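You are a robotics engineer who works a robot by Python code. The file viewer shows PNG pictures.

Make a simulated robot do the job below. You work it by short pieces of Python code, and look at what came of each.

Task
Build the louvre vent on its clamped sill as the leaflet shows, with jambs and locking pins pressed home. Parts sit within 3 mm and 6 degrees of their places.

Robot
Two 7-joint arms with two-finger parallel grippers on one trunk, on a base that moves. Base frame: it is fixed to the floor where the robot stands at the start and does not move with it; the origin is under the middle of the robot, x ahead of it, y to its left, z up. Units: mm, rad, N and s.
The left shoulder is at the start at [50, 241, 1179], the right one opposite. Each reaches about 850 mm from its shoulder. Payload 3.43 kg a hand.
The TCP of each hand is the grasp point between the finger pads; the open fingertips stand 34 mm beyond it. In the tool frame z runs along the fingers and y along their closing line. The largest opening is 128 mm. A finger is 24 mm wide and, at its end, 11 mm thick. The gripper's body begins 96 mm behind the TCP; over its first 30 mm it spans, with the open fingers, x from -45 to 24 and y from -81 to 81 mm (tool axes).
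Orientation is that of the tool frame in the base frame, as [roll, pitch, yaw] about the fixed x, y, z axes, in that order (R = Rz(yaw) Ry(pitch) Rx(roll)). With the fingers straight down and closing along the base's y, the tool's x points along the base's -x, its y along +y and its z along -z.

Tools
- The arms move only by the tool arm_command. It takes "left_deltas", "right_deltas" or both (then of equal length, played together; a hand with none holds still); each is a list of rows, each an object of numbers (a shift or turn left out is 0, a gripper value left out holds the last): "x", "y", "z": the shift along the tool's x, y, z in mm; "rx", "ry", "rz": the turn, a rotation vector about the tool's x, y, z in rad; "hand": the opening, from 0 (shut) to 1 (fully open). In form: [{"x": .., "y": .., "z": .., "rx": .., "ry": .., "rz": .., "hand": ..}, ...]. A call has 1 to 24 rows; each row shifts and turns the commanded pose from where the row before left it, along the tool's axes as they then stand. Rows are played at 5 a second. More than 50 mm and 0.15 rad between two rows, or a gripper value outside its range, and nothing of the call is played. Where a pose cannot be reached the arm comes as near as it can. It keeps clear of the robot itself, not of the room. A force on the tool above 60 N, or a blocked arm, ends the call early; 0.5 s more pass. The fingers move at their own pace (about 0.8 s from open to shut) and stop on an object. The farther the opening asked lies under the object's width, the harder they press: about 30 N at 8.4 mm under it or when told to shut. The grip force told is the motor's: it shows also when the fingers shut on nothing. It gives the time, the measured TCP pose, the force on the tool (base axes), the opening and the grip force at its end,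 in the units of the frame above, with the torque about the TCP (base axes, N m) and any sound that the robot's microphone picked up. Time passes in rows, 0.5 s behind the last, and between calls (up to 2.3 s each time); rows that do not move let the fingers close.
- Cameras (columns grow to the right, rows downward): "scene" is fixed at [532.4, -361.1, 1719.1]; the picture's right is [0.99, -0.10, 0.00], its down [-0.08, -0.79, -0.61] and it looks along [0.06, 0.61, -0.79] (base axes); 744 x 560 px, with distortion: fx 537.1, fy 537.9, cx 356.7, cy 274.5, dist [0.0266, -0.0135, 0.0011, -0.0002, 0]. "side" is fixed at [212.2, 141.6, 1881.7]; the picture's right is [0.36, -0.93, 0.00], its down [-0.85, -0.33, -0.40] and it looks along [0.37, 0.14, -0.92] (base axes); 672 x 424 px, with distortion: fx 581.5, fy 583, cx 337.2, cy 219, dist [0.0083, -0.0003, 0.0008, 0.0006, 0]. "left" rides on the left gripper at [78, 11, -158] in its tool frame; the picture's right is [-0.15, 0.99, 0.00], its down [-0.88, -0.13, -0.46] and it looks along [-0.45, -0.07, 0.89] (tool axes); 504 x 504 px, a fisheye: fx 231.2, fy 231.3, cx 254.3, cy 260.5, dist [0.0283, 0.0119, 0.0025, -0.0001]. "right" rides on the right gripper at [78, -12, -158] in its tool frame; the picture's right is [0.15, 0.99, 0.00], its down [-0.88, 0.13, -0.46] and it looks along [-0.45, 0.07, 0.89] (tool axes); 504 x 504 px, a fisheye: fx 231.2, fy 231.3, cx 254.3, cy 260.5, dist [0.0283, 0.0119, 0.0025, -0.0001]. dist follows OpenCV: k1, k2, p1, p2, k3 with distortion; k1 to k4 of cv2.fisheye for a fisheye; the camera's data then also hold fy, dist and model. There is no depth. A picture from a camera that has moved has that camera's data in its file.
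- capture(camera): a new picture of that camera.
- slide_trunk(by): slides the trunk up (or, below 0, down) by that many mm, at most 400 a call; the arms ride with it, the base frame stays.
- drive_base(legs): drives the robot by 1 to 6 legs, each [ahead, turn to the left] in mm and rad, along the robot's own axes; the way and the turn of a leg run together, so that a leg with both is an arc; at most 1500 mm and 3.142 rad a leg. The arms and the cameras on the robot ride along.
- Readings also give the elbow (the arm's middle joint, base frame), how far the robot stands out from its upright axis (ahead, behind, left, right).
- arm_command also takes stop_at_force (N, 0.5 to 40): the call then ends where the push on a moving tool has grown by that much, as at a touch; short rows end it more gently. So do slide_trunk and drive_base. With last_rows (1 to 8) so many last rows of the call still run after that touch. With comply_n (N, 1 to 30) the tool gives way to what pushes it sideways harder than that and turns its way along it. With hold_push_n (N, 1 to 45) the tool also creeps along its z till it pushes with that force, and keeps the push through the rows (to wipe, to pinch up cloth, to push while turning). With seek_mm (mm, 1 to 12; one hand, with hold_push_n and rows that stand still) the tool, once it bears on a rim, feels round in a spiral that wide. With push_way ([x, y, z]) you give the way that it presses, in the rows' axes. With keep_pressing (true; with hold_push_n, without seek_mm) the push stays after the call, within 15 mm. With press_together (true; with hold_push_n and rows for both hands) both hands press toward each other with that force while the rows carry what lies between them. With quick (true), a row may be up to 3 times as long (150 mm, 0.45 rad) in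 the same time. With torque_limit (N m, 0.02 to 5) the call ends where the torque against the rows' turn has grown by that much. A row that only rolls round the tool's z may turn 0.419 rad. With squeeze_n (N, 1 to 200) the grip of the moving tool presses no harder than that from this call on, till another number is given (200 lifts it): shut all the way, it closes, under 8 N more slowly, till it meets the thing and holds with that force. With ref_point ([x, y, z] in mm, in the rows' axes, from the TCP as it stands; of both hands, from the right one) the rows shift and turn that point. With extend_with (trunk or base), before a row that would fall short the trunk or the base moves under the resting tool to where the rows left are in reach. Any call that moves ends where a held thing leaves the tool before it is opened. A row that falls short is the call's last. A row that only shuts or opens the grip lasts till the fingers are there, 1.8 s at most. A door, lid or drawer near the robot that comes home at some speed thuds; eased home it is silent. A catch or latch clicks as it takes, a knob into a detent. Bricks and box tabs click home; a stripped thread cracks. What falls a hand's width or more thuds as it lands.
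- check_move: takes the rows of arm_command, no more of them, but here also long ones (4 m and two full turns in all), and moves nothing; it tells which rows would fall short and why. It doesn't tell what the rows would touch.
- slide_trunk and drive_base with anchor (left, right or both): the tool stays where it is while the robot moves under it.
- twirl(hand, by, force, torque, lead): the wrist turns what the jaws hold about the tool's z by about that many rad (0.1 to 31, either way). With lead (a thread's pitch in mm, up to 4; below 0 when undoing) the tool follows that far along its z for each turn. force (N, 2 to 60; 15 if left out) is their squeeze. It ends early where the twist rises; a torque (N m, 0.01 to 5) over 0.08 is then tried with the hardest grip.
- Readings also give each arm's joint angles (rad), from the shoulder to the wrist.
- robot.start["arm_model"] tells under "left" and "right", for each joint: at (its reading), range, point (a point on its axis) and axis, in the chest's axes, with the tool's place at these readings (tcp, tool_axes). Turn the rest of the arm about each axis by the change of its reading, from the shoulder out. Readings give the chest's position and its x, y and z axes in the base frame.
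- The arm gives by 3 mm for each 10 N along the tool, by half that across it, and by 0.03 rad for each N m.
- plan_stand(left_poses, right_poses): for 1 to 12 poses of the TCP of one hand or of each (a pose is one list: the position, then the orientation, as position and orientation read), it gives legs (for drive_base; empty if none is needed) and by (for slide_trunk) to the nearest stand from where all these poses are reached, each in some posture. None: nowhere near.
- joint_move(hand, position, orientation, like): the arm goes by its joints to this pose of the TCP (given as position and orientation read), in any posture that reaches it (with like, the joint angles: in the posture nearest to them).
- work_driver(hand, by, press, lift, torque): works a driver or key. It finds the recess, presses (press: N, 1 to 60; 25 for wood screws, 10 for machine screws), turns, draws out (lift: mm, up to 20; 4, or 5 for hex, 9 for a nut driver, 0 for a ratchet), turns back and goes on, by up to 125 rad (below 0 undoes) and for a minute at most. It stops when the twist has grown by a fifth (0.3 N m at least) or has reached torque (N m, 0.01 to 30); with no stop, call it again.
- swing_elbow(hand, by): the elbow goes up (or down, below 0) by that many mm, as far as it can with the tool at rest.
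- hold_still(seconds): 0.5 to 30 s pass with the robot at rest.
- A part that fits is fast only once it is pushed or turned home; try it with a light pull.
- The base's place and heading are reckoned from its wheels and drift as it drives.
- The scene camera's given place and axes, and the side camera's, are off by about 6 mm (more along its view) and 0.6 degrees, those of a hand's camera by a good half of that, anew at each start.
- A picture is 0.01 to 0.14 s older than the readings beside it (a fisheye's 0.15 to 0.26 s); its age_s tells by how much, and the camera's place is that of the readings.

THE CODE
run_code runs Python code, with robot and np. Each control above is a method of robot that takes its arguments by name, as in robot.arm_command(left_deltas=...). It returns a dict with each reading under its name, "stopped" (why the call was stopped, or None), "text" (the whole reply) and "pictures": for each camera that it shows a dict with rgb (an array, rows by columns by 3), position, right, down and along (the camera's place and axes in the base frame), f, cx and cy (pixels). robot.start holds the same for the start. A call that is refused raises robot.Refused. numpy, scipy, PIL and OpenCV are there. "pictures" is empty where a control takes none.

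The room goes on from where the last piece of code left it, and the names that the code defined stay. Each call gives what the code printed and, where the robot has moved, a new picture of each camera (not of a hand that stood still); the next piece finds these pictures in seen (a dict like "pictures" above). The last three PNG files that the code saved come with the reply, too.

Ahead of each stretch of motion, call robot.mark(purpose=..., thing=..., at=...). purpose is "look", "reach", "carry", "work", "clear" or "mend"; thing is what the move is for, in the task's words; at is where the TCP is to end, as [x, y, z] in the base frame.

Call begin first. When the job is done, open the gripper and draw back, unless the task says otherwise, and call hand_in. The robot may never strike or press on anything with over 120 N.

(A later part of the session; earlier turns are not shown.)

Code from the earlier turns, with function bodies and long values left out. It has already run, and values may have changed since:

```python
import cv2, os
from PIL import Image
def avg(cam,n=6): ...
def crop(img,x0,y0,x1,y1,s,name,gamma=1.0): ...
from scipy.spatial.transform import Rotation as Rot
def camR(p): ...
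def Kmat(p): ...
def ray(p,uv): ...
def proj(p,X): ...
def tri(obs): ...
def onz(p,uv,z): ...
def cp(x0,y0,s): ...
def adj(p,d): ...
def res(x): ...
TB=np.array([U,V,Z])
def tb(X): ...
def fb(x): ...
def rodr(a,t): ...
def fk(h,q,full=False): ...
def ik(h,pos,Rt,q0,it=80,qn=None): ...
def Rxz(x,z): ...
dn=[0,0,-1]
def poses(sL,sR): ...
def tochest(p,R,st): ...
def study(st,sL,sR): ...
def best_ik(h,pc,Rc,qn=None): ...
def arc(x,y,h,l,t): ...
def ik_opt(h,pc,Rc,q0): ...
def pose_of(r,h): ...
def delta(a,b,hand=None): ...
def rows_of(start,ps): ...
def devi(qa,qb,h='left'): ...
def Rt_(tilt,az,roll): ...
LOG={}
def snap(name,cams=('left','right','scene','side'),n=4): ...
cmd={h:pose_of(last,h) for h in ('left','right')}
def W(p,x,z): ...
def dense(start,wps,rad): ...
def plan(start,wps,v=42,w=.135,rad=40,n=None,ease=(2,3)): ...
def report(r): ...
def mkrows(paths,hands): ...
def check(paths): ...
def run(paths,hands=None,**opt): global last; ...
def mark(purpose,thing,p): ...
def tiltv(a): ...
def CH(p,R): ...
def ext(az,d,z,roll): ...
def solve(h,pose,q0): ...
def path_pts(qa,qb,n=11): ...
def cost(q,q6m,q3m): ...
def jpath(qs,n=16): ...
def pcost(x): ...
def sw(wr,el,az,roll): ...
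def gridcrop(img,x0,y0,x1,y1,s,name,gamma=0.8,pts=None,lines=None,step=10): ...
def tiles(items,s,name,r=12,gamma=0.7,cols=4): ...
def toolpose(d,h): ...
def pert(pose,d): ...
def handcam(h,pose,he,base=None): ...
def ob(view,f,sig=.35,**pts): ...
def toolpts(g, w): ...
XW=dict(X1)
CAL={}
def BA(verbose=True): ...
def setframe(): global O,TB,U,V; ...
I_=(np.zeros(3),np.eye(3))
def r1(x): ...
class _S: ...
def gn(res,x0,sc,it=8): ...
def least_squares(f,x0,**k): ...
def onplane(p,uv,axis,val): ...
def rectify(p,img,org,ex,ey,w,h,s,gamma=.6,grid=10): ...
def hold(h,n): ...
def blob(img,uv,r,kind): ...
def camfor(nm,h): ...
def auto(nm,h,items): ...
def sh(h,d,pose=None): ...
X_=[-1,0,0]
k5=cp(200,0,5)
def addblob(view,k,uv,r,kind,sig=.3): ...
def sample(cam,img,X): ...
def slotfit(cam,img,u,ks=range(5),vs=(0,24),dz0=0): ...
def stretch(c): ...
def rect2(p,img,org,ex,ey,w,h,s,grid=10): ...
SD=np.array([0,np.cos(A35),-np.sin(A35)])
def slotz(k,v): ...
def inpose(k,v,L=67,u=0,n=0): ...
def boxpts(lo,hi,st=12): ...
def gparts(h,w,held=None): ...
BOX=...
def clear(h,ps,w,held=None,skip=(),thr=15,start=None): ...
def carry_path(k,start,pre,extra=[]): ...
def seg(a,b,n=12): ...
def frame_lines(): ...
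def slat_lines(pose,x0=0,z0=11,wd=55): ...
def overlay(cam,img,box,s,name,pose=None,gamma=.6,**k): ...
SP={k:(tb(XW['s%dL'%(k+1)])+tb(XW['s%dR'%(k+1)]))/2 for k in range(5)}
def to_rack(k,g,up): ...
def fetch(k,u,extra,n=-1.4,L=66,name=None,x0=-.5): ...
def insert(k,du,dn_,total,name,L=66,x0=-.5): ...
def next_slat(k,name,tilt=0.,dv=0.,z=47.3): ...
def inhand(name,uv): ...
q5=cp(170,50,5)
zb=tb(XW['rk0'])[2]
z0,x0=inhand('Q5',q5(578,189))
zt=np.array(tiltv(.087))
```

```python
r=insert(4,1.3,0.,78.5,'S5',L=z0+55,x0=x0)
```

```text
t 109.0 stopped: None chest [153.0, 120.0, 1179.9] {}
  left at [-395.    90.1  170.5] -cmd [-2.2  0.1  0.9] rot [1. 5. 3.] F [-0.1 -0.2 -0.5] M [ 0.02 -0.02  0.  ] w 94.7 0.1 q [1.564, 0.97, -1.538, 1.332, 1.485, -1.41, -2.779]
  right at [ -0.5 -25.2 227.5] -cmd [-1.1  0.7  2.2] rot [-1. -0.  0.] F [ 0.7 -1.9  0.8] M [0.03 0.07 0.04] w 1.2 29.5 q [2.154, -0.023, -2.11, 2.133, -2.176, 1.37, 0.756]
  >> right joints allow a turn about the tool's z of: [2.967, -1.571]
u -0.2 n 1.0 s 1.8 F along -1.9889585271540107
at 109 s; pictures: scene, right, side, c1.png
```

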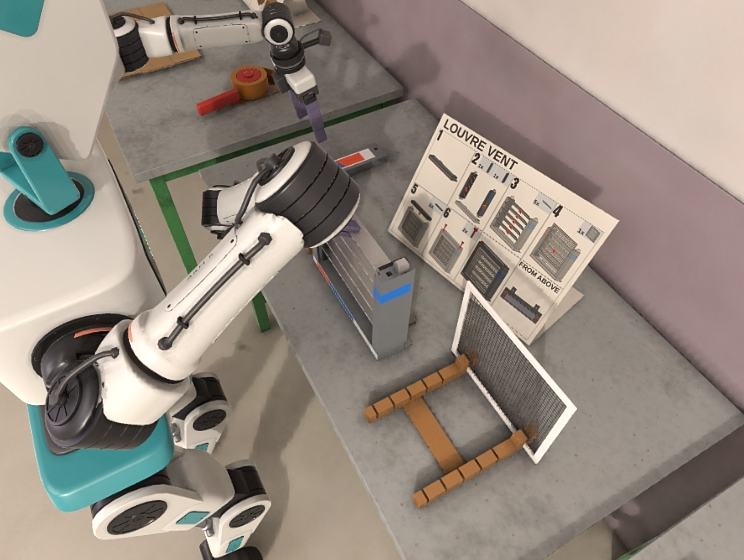

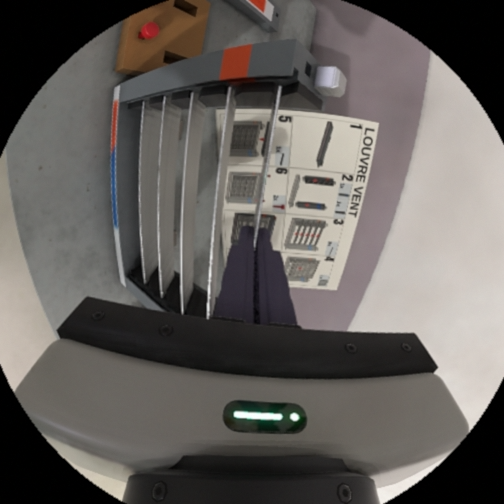

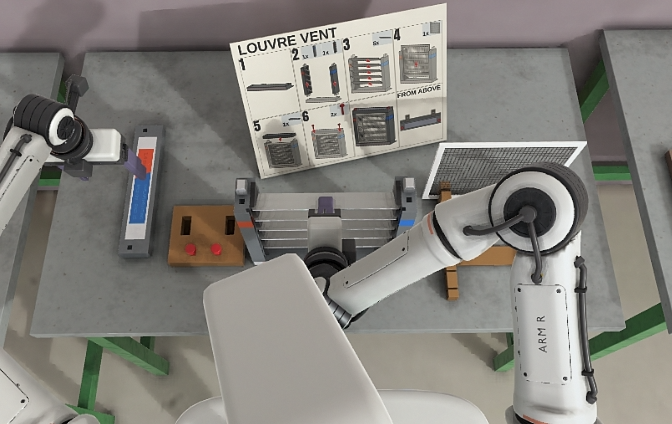

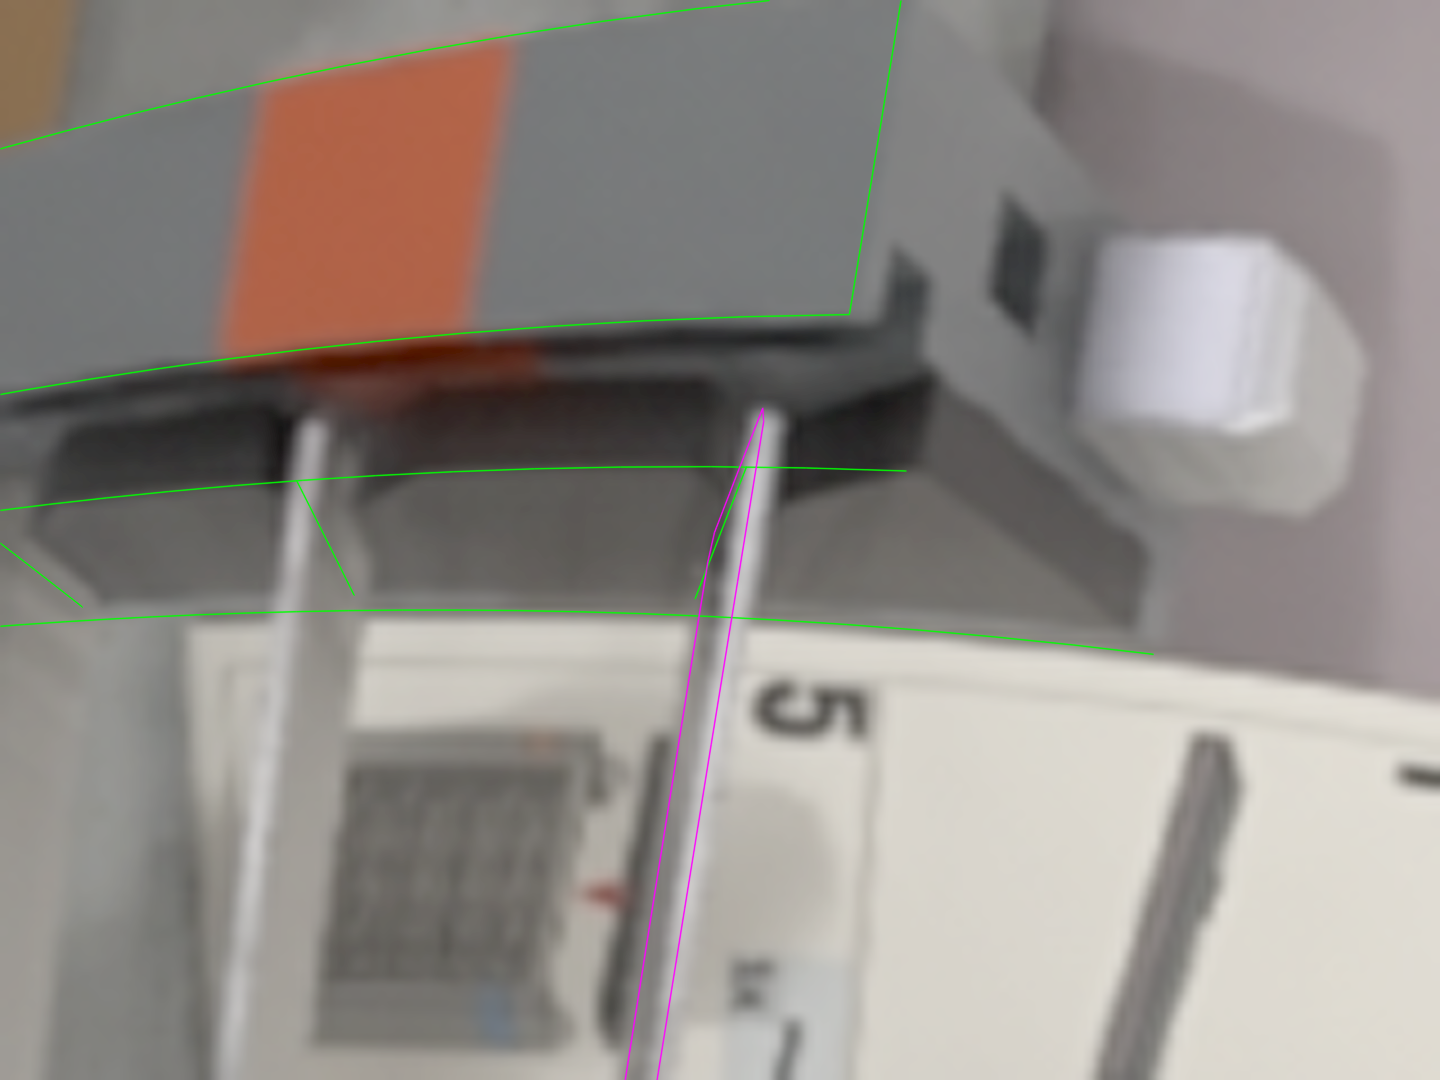

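```python
for k in range(1,6): BOX.pop('slat%d'%k,None)
BOX['slats']=((-125,-19,0),(125,28,222))
for tl in (0,.12,.25):
    zt=[-np.sin(tl),0,-np.cos(tl)]
    seq=[sh('right',-62*SD),W((110,-60,310),X_,tiltv(.35)),W((330,111,300),X_,zt),W((330,111,237),X_,zt),W((330,111,295),X_,zt),W((310,10,420),X_,zt),W((260,-24,505),X_,zt),W((0,-24,505),X_,zt),W((0,-24,490),X_,zt),W((0,-24,255),X_,zt)]
    print(tl,robot.check_move(right_deltas=rows_of(cmd['right'],seq))['text'][:400])
```

```text
0 every row is in reach
0.12 every row is in reach
0.25 every row is in reach
at 109 s; pictures: scene, side
```

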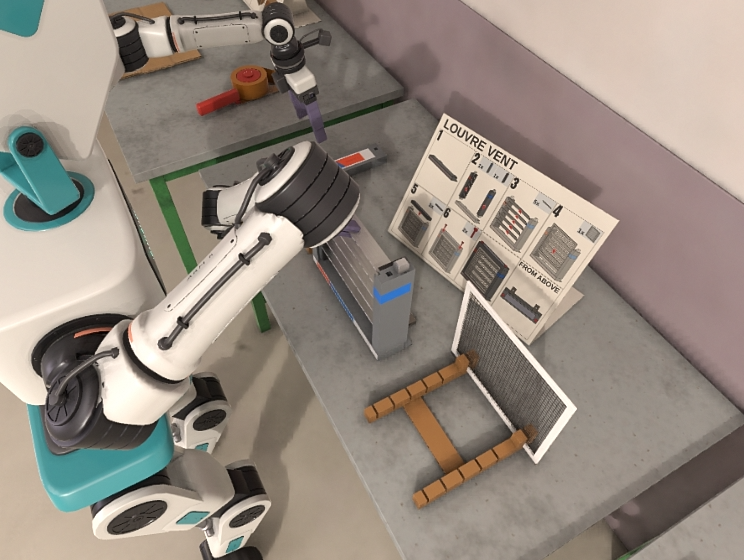

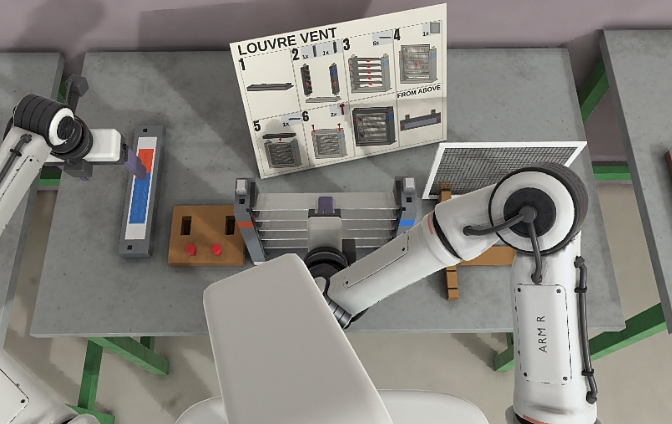

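```python
print(robot.check_move(right_deltas=rows_of(cmd['right'],[sh('right',-62*SD),W((110,-60,310),X_,tiltv(.35)),W((330,111,300),X_,dn),W((260,-24,520),X_,dn),W((-15,-14,520),X_,dn)]))['text'][:300])
g=W((330.8,109.8,235.8),X_,dn)
wp=[sh('right',-55*SD),W((120,-55,315),X_,tiltv(.35)),W((330.8,109.8,305),X_,dn),g]
pp=plan(cmd['right'],wp,v=42,w=.13,rad=[18,60,35],ease=(2,4)); print(len(pp),[tuple(tb(p[0]).round().astype(int).tolist()) for p in pp]); clear('right',pp,20,thr=25); r=check({'right':pp})
if r['text'].startswith('every'):
    mark('clear','slat 5',sh('right',-55*SD)[0]); run({'right':hold('right',1)},hands={'right':{0:0.15}})
    mark('reach','mesh',g[0]); run({'right':pp})
    d=snap('T',('right','side','scene'),5); gridcrop(d['right']['rgb'],200,50,340,330,5,'c1.png',.8); overlay(CAL['cams']['side'],d['side']['rgb'],(225,170,435,290),7,'c2.png',inpose(4,27.4,66))
    print(tb(toolpose(d,'right')[0]))
```

```text
right hand would fall short: row 5 (row 5: the arm would meet the robot's body; short by 25.0 mm and 0.0 rad; the last pose is in reach with the trunk moved by 50.0 mm; with extend_with the robot looks for a place from which the rows are in reach)
17 [(1, -37, 233), (1, -58, 248), (21, -68, 267), (44, -65, 278), (68, -62, 290), (94, -56, 301), (126, -44, 310), (159, -24, 313), (190, 0, 312), (221, 24, 310), (252, 48, 309), (283, 72, 307), (313, 96, 304), (330, 109, 283), (331, 110, 259), (331, 110, 244), (331, 110, 236)]
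near: {('fing', 'slats'): (0.0, 0), ('fing', 'mesh'): (5.8, 16)}
check: every row is in reach
t 110.1 stopped: None chest [153.3, 120.0, 1179.9] {}
  left at [-394.9   90.3  170.4] -cmd [-2.1  0.4  0.8] rot [1. 5. 3.] F [-0.1 -0.6 -0.3] M [0.03 0.02 0.  ] w 94.7 0.1 q [1.564, 0.97, -1.538, 1.332, 1.485, -1.41, -2.779]
  right at [  0.7 -24.8 224.9] -cmd [ 0.1  1.1 -0.4] rot [-1. -0.  0.] F [-0.6  0.8 -0.8] M [-0.02  0.02 -0.03] w 19.1 0.0 q [2.152, -0.024, -2.112, 2.129, -2.178, 1.368, 0.756]
  >> right joints allow a turn about the tool's z of: [2.967, -1.571]
t 113.9 stopped: None chest [152.3, 120.4, 1178.6] {}
  left at [-394.9   90.3  170.4] -cmd [-2.1  0.4  0.8] rot [1. 5. 3.] F [-0.5 -0.1 -0.4] M [ 0.02 -0.01  0.02] w 94.7 0.0 q [1.566, 0.97, -1.538, 1.332, 1.487, -1.412, -2.779]
  right at [332.6 108.8 236.5] -cmd [ 1.8 -1.   0.7] rot [-5.  0. -1.] F [-0.5 -0.5  0. ] M [-0.02  0.04 -0.02] w 19.1 0.0 q [1.904, 0.62, -1.976, 1.009, -1.232, 1.548, -1.234]
  >> right joints allow a turn about the tool's z of: [4.363, -1.745]
[332.21 109.13 235.71]
at 114 s; pictures: scene, right, side, c1.png, c2.png
```

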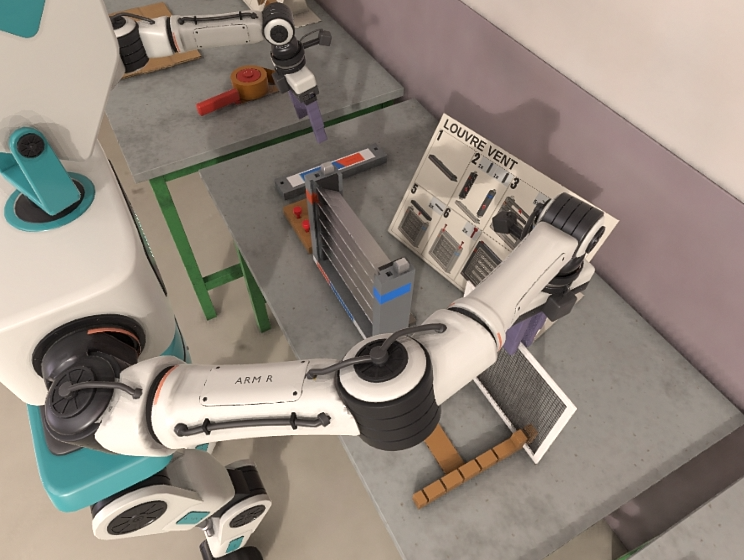

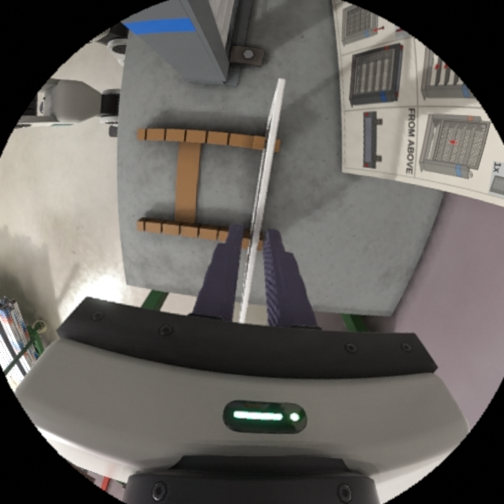

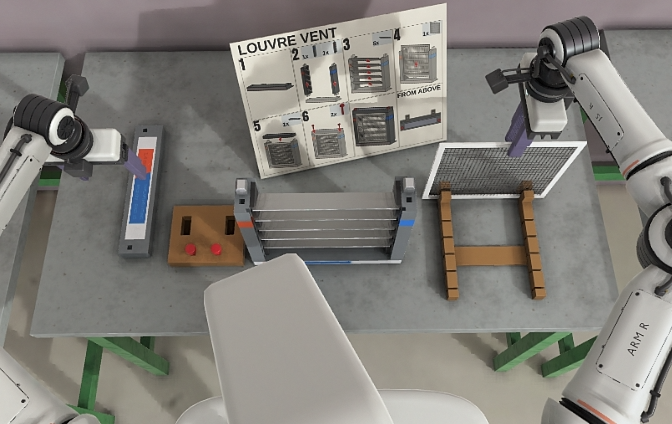

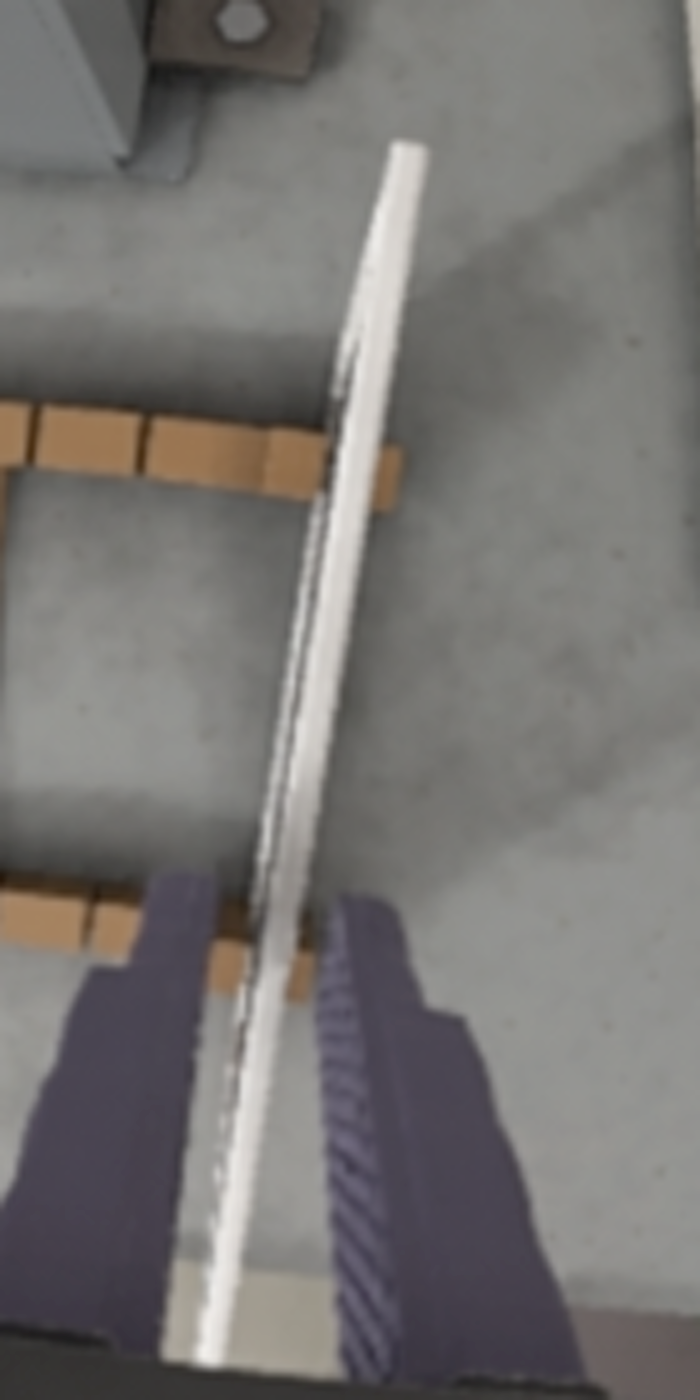

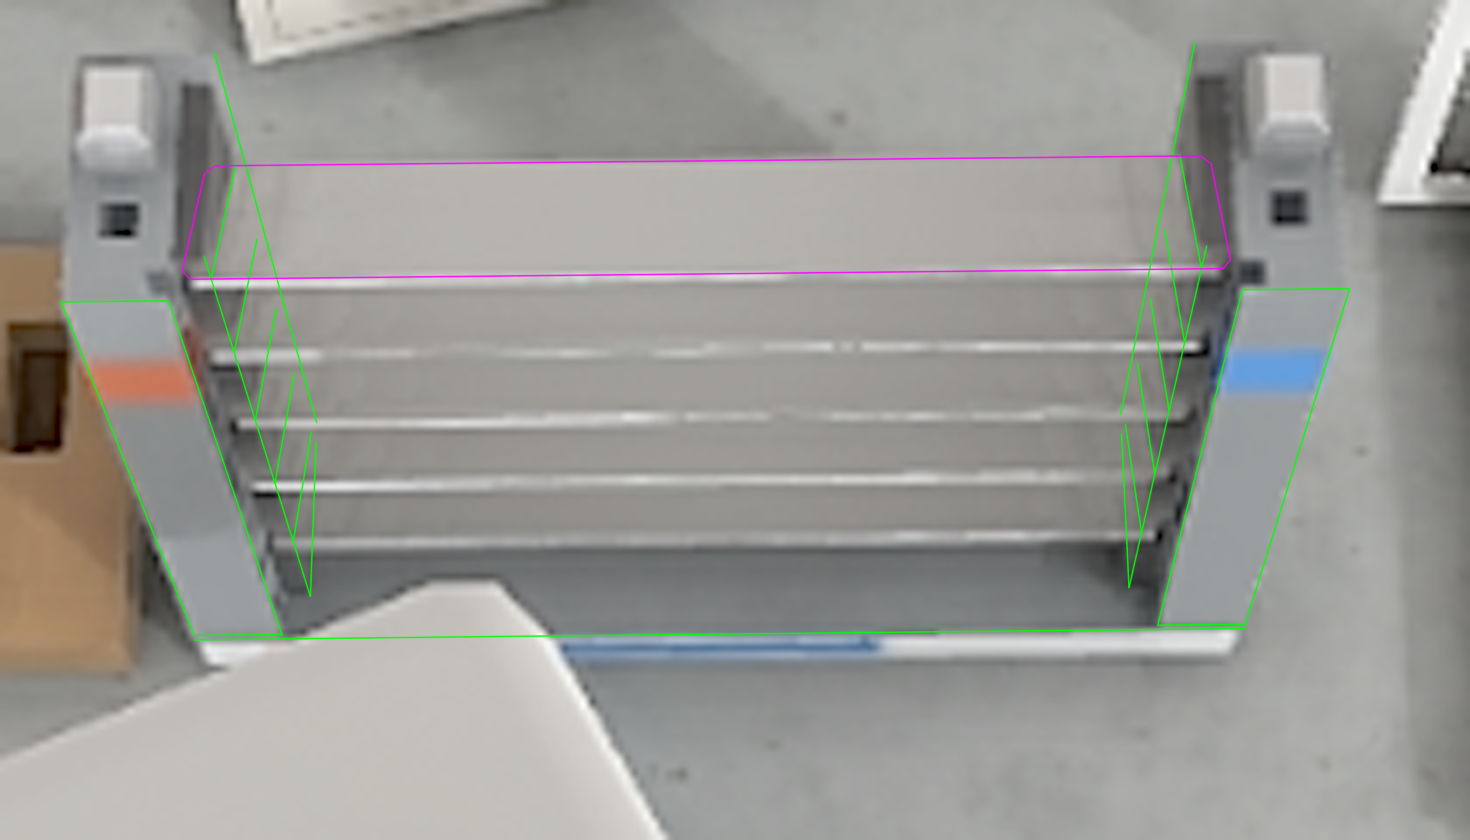

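```python
t5=cp(200,50,5); c=handcam('right',I_,CAL['he']['right'])
def intool(uv,z,h='right'):
    c=handcam(h,I_,CAL['he'][h]); d=ray(c,uv); return c['position']+d*(z-c['position'][2])/d[2]
print(intool(t5(391,140),21.4),intool(t5(430,146),21.4),intool(t5(338,352),254))
a_=sh('right',[0,2.5,0]); run({'right':[a_,a_]},hands={'right':{1:0.0}})
ME=boxpts((-128,-2.5,21),(132,2.5,255),10); del BOX['mesh']; BOX['posts']=((230,92,-30),(432,132,22))
BOX['jambL']=((-150,-29,0),(-117,37,233.5)); BOX['jambR']=((117,-29,0),(150,37,233.5)); BOX['tenL']=((-147,4,233),(-128,26,250)); BOX['tenR']=((128,4,233),(147,26,250))
pre=W((1.5,-24,497),X_,dn)
wp=[sh('right',[0,0,70]),W((322,10,450),X_,dn),W((290,-34,508),X_,dn),W((60,-30,504),X_,dn),pre]
pp=plan(cmd['right'],wp,v=36,rad=[22,50,25,40],ease=(4,4)); print(len(pp),[tuple(tb(p[0]).round().astype(int).tolist()) for p in pp]); clear('right',pp,5,ME,thr=25); r=check({'right':pp})
```

```text
[130.53  -1.51  21.4 ] [130.69   4.04  21.4 ] [128.7    3.22 254.  ]
t 114.8 stopped: None chest [152.3, 120.4, 1178.6] {}
  left at [-394.8   90.3  170.4] -cmd [-2.   0.3  0.8] rot [1. 5. 3.] F [0.5 0.2 0.6] M [ 0.02 -0.02  0.  ] w 94.7 0.0 q [1.566, 0.97, -1.538, 1.332, 1.487, -1.412, -2.779]
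  right at [332.4 111.2 236.1] -cmd [ 1.6 -1.1  0.3] rot [-3.  0. -1.] F [0.8 1.1 0.4] M [ 0.01  0.03 -0.01] w 4.2 29.7 q [1.901, 0.609, -1.974, 0.986, -1.23, 1.552, -1.244]
  >> right joints allow a turn about the tool's z of: [4.363, -1.745]
21 [(331, 112, 243), (331, 112, 257), (331, 112, 279), (330, 108, 307), (329, 90, 337), (327, 69, 366), (325, 49, 396), (323, 28, 425), (317, 7, 453), (305, -13, 480), (286, -31, 503), (251, -33, 507), (215, -33, 507), (180, -32, 506), (144, -31, 505), (108, -31, 505), (72, -30, 504), (44, -28, 502), (23, -26, 500), (9, -25, 498), (1, -24, 497)]
near: {('held', 'rack'): (4.8, 1), ('held', 'table'): (6.4, 0), ('held', 'posts'): (0.0, 0), ('held', 'jambR'): (8.5, 20), ('held', 'jambL'): (8.5, 20), ('held', 'slats'): (20.2, 20)}
check: every row is in reach
at 115 s; pictures: scene, right, side
```

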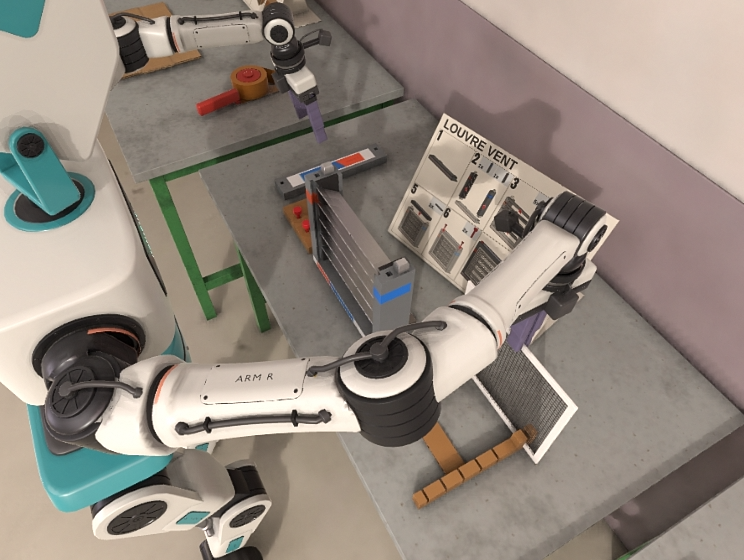

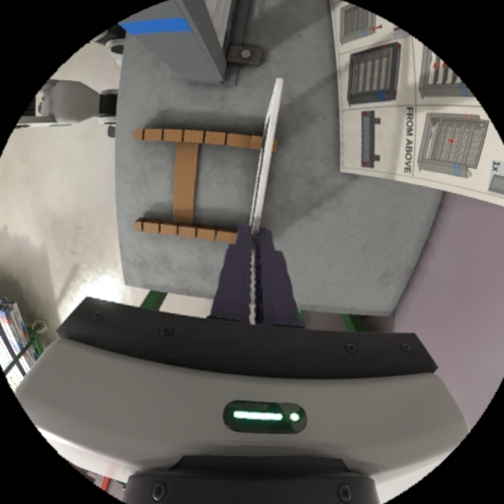

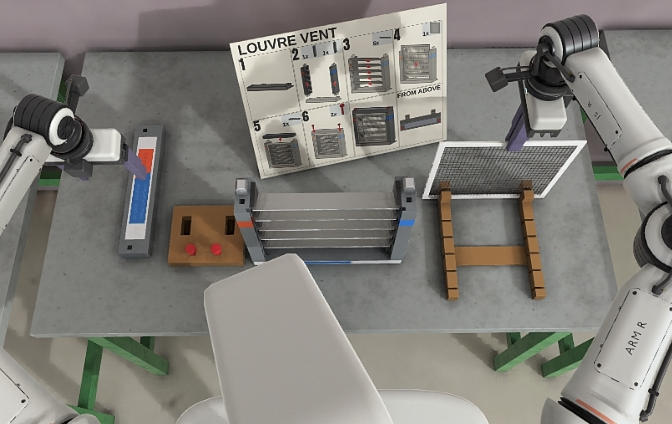

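```python
mark('carry','mesh',pre[0]); run({'right':pp+[pre]})
d=snap('U',n=8); tp=toolpose(d,'right'); print(tb(tp[0]),TB@Rot.from_matrix(tp[1]@pre[1].T).as_rotvec()*1000)
gridcrop(d['right']['rgb'],235,65,315,165,13,'c1.png',.9); gridcrop(d['side']['rgb'],222,165,432,235,7,'c2.png',.9); gridcrop(d['scene']['rgb'],295,150,425,300,9,'c3.png',.9)
```

```text
t 119.5 stopped: None chest [152.4, 120.3, 1178.5] {}
  left at [-394.8   90.3  170.4] -cmd [-2.   0.3  0.8] rot [1. 5. 3.] F [-0.5 -0.7 -0.8] M [-0.01 -0.01 -0.01] w 94.7 0.2 q [1.566, 0.97, -1.538, 1.332, 1.487, -1.412, -2.779]
  right at [  0.1 -23.5 496.6] -cmd [-1.4  0.5 -0.4] rot [3. 0. 0.] F [ 0.5 -0.1 -1.8] M [-0.03  0.   -0.05] w 4.2 29.8 q [2.379, -0.106, -1.887, 0.707, -0.747, 1.939, -0.724]
  >> right joints allow a turn about the tool's z of: [3.84, -2.269]
[  0.09 -23.57 496.69] [ 2.13  0.33 -0.01]
at 120 s; pictures: scene, right, side, c1.png, c2.png, c3.png
```

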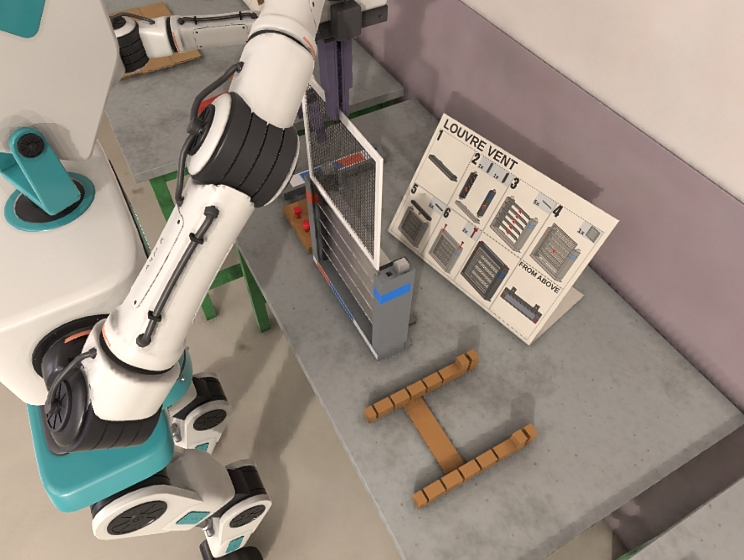

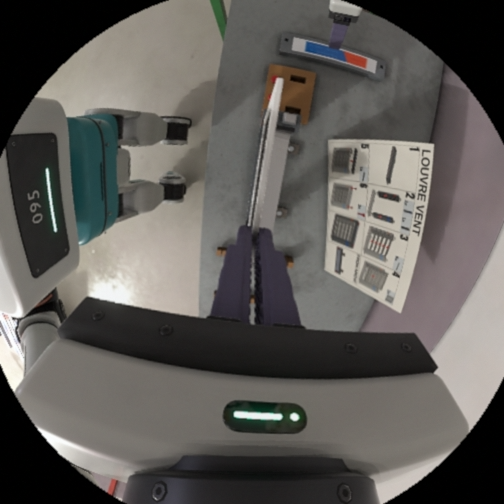

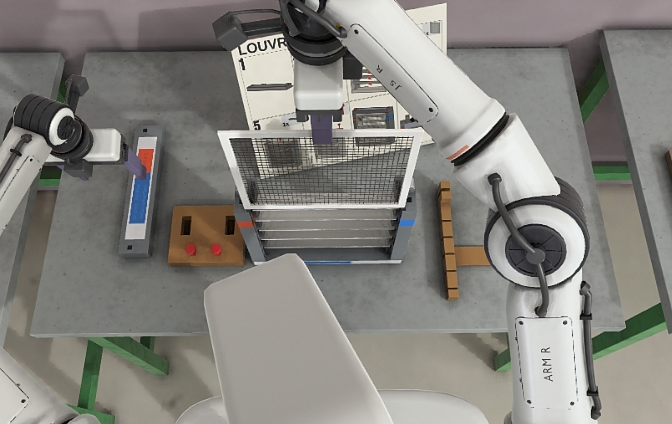

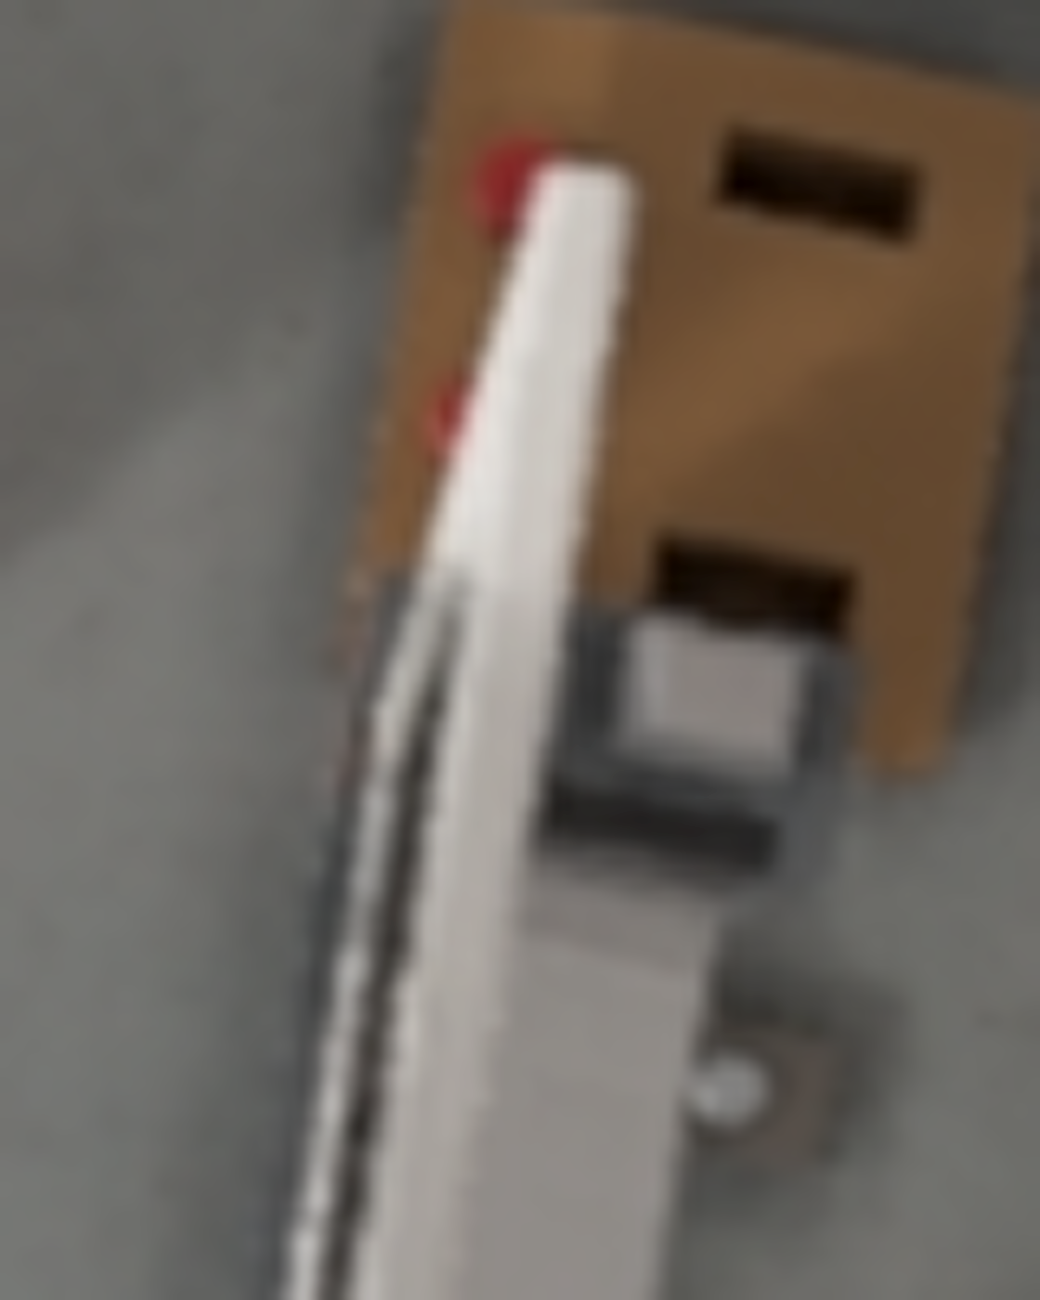

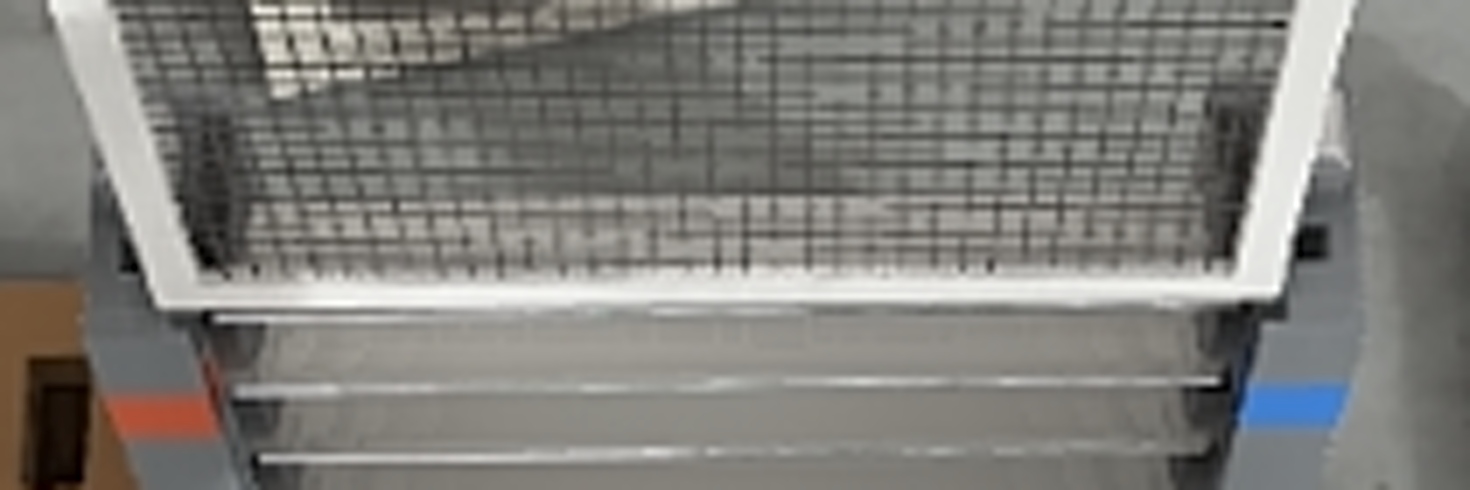

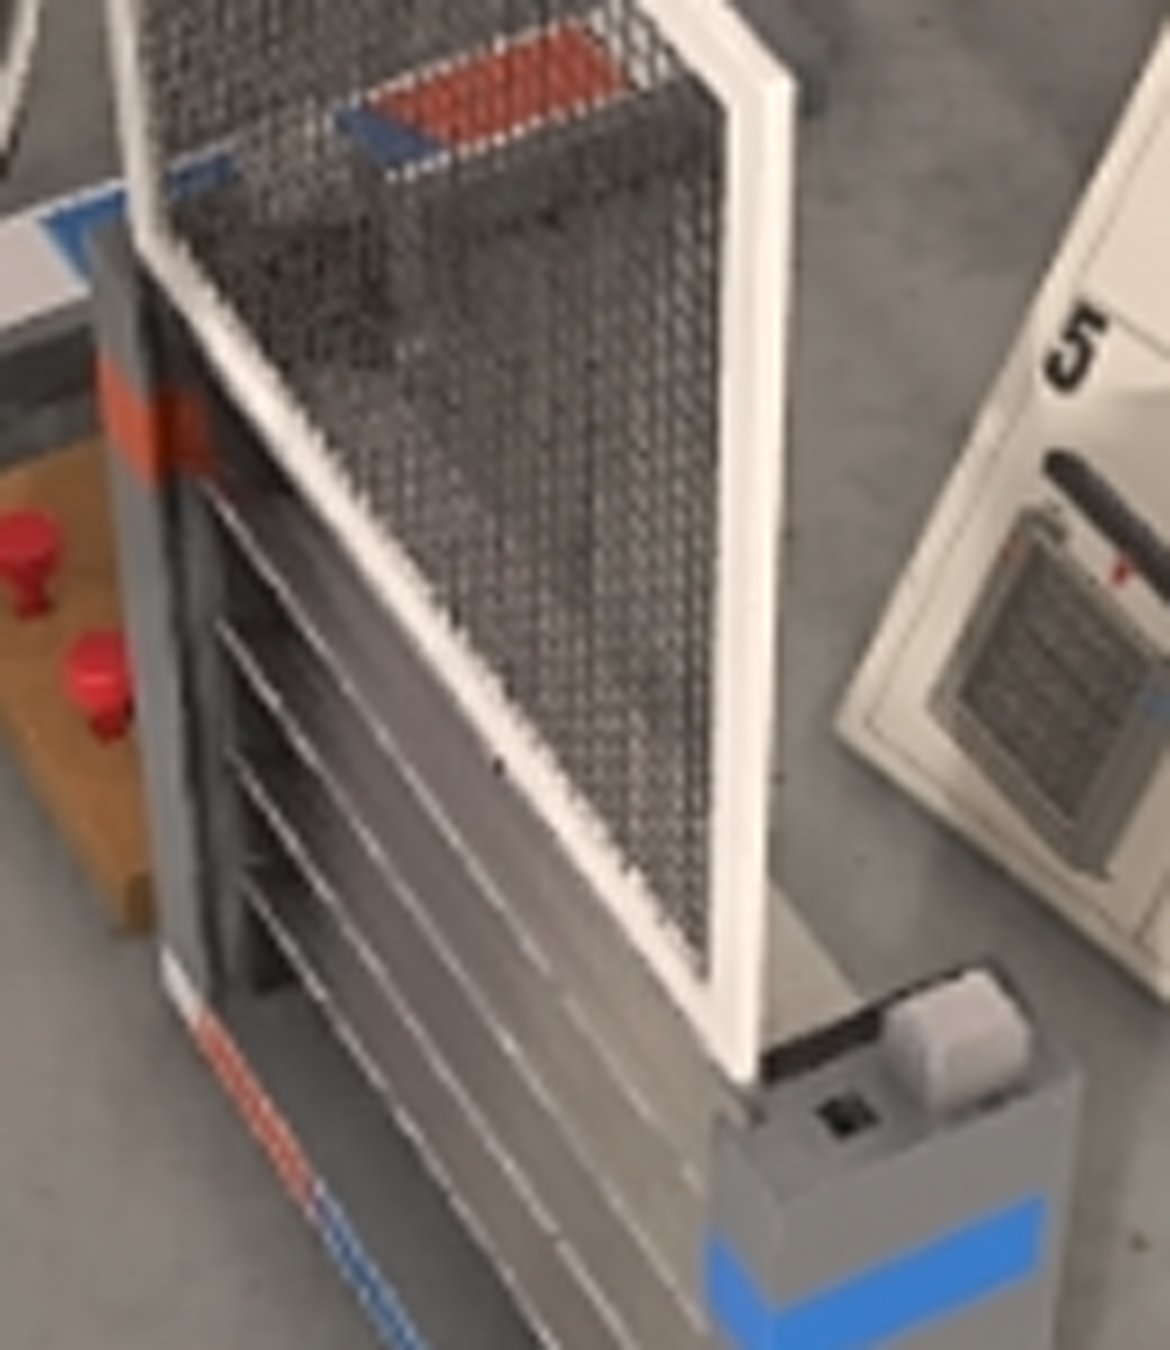

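```python
def mesh_lines(pose,x0=1.2,y0=0,z0=21.4,hw=129.5,H=233,t=2.5):
    L=[]
    for y in(-t,t):
        o=np.array([[-hw,y,0],[hw,y,0],[hw,y,H],[-hw,y,H],[-hw,y,0]])+[x0,y0,z0]
        L+=[pose[0]+seg(a,b,30)@pose[1].T for a,b in zip(o,o[1:])]
    return L
def groove_lines():
    L=[]
    for s_ in(-1,1):
        o=np.array([[150,-29],[125,-29],[125,-27.4],[131.3,-27.4],[131.3,-20.7],[125,-20.7],[125,-17.7],[117.3,-17.7],[117.3,36.3],[150,36.3],[150,-29]])
        L.append(np.c_[o[:,0]*s_,o[:,1],np.full(len(o),233.5)])
        o=np.array([[133,-12.4],[142,-12.4],[142,-3.4],[133,-3.4],[133,-12.4]]); L.append(np.c_[o[:,0]*s_,o[:,1],np.full(len(o),233.5)])
    return L
def mov(cam,img,X,r,s,pose,**k):
    uv=proj(cam,fb(X))[0]; x0,y0=int(uv[0])-r,int(uv[1])-r
    gridcrop(img,x0,y0,x0+2*r,y0+2*r,s,'tmp.png',.8,lines=[(proj(cam,fb(l)),(0,255,0)) for l in groove_lines()]+([(proj(cam,l),(255,0,255)) for l in mesh_lines(pose,**k)] if pose is not None else []))
    return np.array(Image.open('tmp.png'))
def mviews(nm,pose,name,**k):
    d=LOG[nm]; sd=CAL['cams']['side']; sc=CAL['cams']['scene']; cR=handcam('right',pose if pose is not None else toolpose(d,'right'),CAL['he']['right'])
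    T=[mov(sd,d['side']['rgb'],(-131,-20,238),16,15,pose,**k),mov(sd,d['side']['rgb'],(131,-20,238),16,15,pose,**k),mov(cR,d['right']['rgb'],(-131,-20,238),16,15,pose,**k),
       mov(sc,d['scene']['rgb'],(-131,-20,238),16,15,pose,**k),mov(sc,d['scene']['rgb'],(131,-20,238),16,15,pose,**k),mov(sc,d['scene']['rgb'],(131,-24,470),16,15,pose,**k)]
    Image.fromarray(np.vstack([np.hstack(T[:3]),np.hstack(T[3:])])).save(name)
mviews('U',tp,'c1.png'); mviews('T',None,'c2.png'); os.remove('tmp.png')
```

```text
at 120 s; pictures: c1.png, c2.png
```

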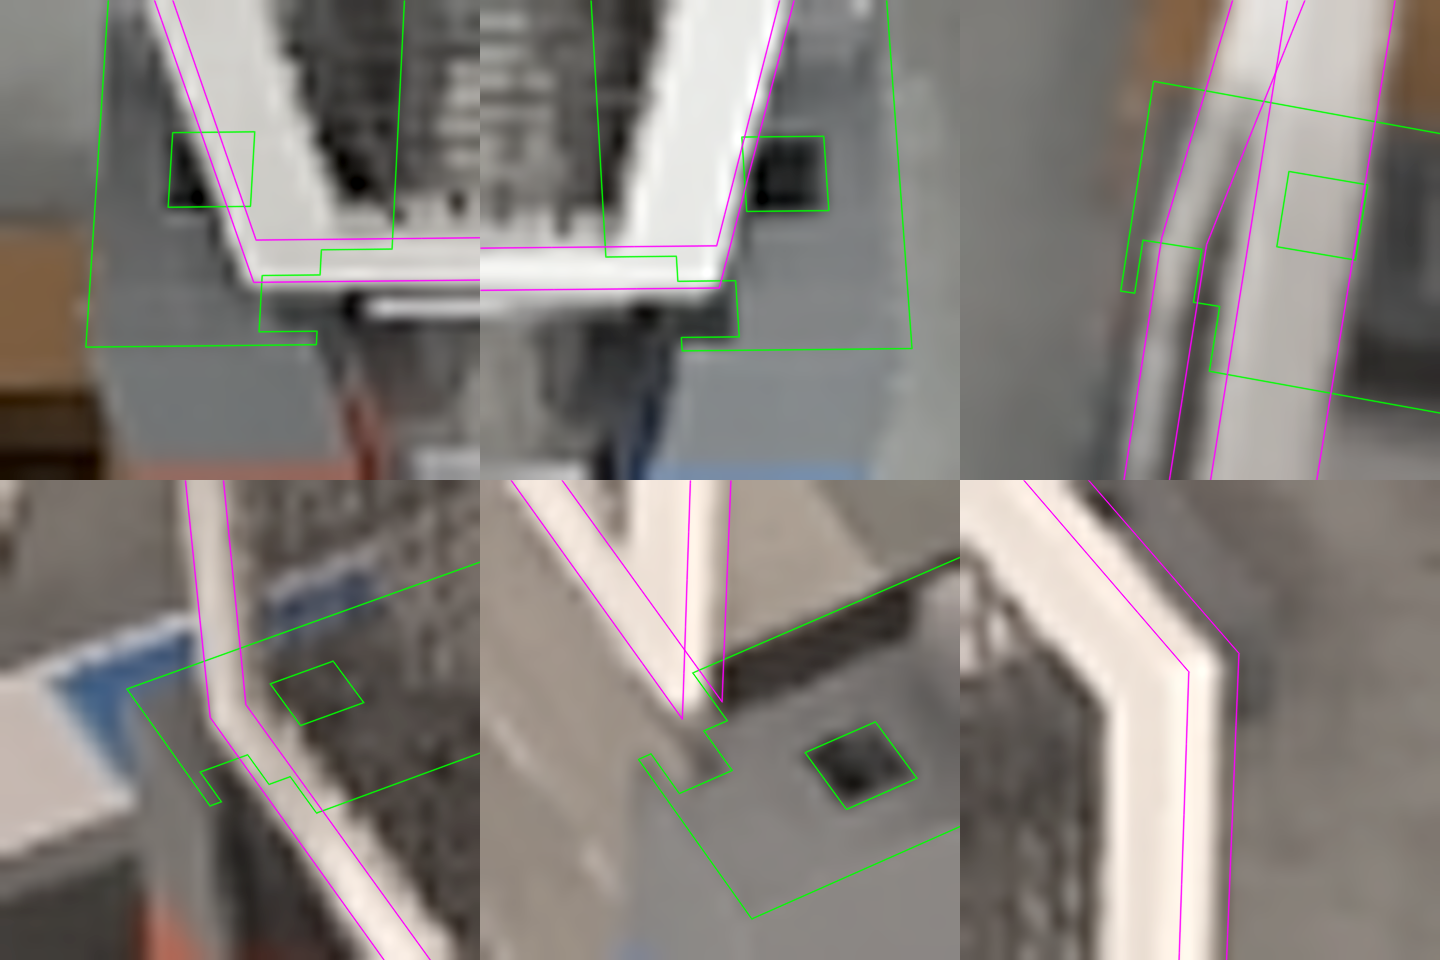

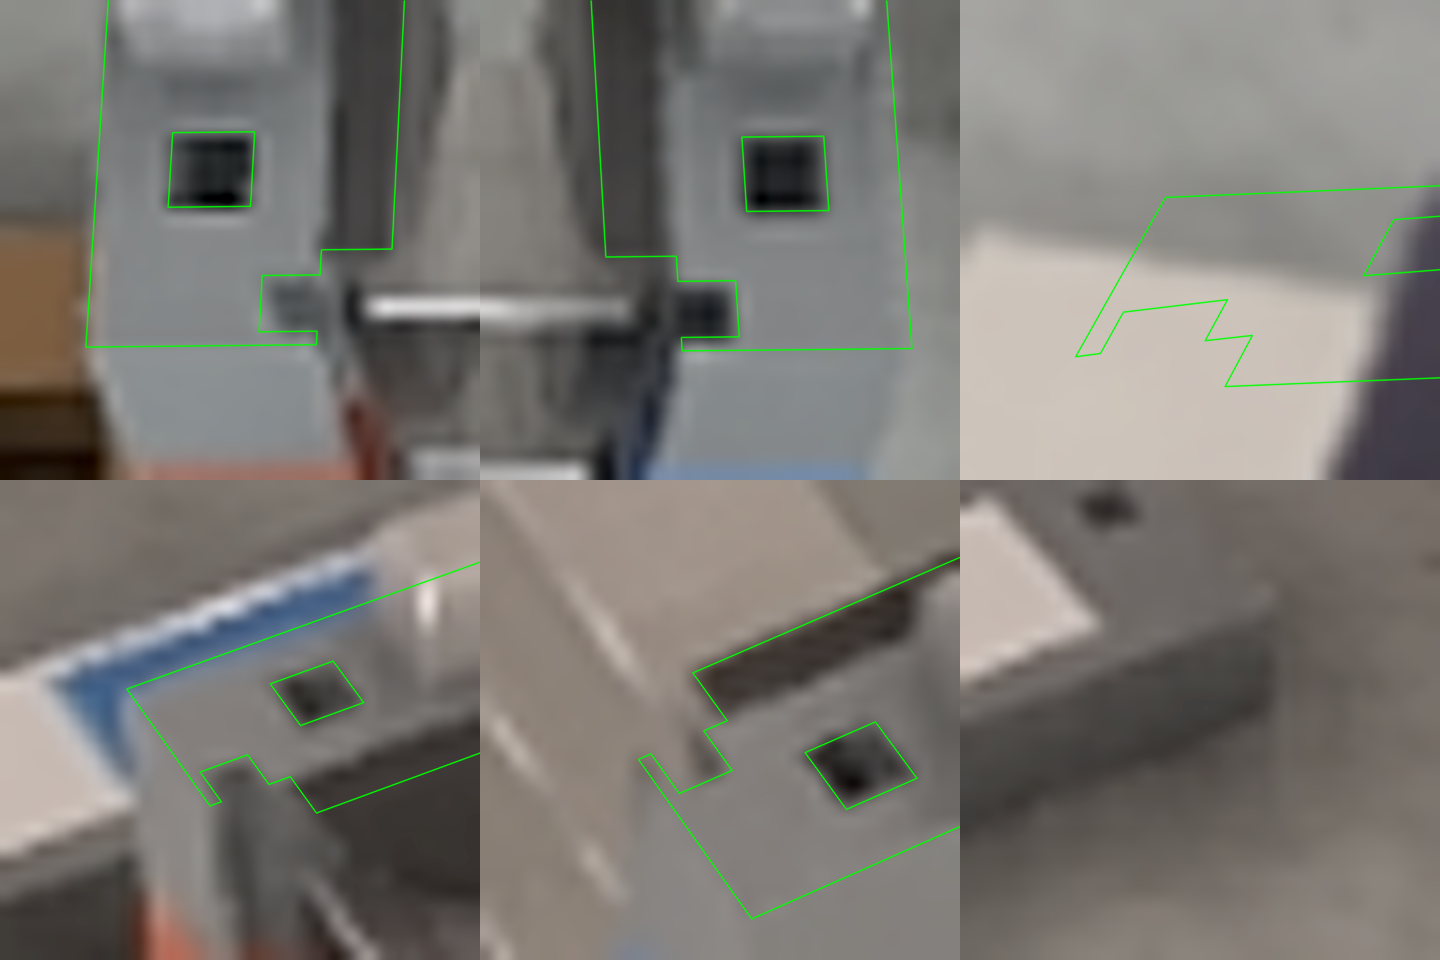

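```python
import inspect
print(cmd['right'], tb(cmd['right'][0]))
print(tp)
```

```text
(array([ 578.91,  292.67, 1281.19]), array([[-0.36,  0.93,  0.  ],
       [ 0.93,  0.36,  0.  ],
       [ 0.  ,  0.  , -1.  ]])) [  1.5 -24.  497. ]
(array([ 578.8 ,  294.14, 1280.88]), array([[-0.36,  0.93,  0.  ],
       [ 0.93,  0.36,  0.  ],
       [ 0.  ,  0.  , -1.  ]]))
at 120 s; pictures: none, as the robot has not moved
```

```python
mark('carry','mesh',fb((2.6,-24.8,259)))
p1=sh('right',(1.1,-0.8,-3)); p2=sh('right',(0,0,-19),p1)
pp=[p1]+[sh('right',(0,0,-k),p1) for k in (3.5,7,10.5,14,17,19)]
r=run({'right':pp},stop_at_force=4)
snap('V',('right','scene','side'))
tp=toolpose(LOG['V'],'right'); print(tb(tp[0]))
mviews('V',tp,'c1.png')
```

```text
t 121.2 stopped: None chest [153.7, 119.9, 1179.5] {}
  left at [-394.2   90.1  169.6] -cmd [-1.5  0.1 -0. ] rot [1. 5. 3.] F [-0.2 -0.8  0.4] M [ 0.02 -0.01 -0.01] w 94.7 0.0 q [1.564, 0.97, -1.538, 1.332, 1.485, -1.41, -2.779]
  right at [  1.7 -23.7 476.6] -cmd [-0.9  1.1  1.6] rot [1. 0. 0.] F [-0.4 -1.1 -0.5] M [ 0.01 -0.   -0.02] w 4.2 29.9 q [2.382, -0.052, -1.916, 0.846, -0.724, 1.852, -0.686]
  >> right joints allow a turn about the tool's z of: [3.84, -2.443]
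[  2.39 -23.67 476.4 ]
at 121 s; pictures: scene, right, side, tmp.png, c1.png
```

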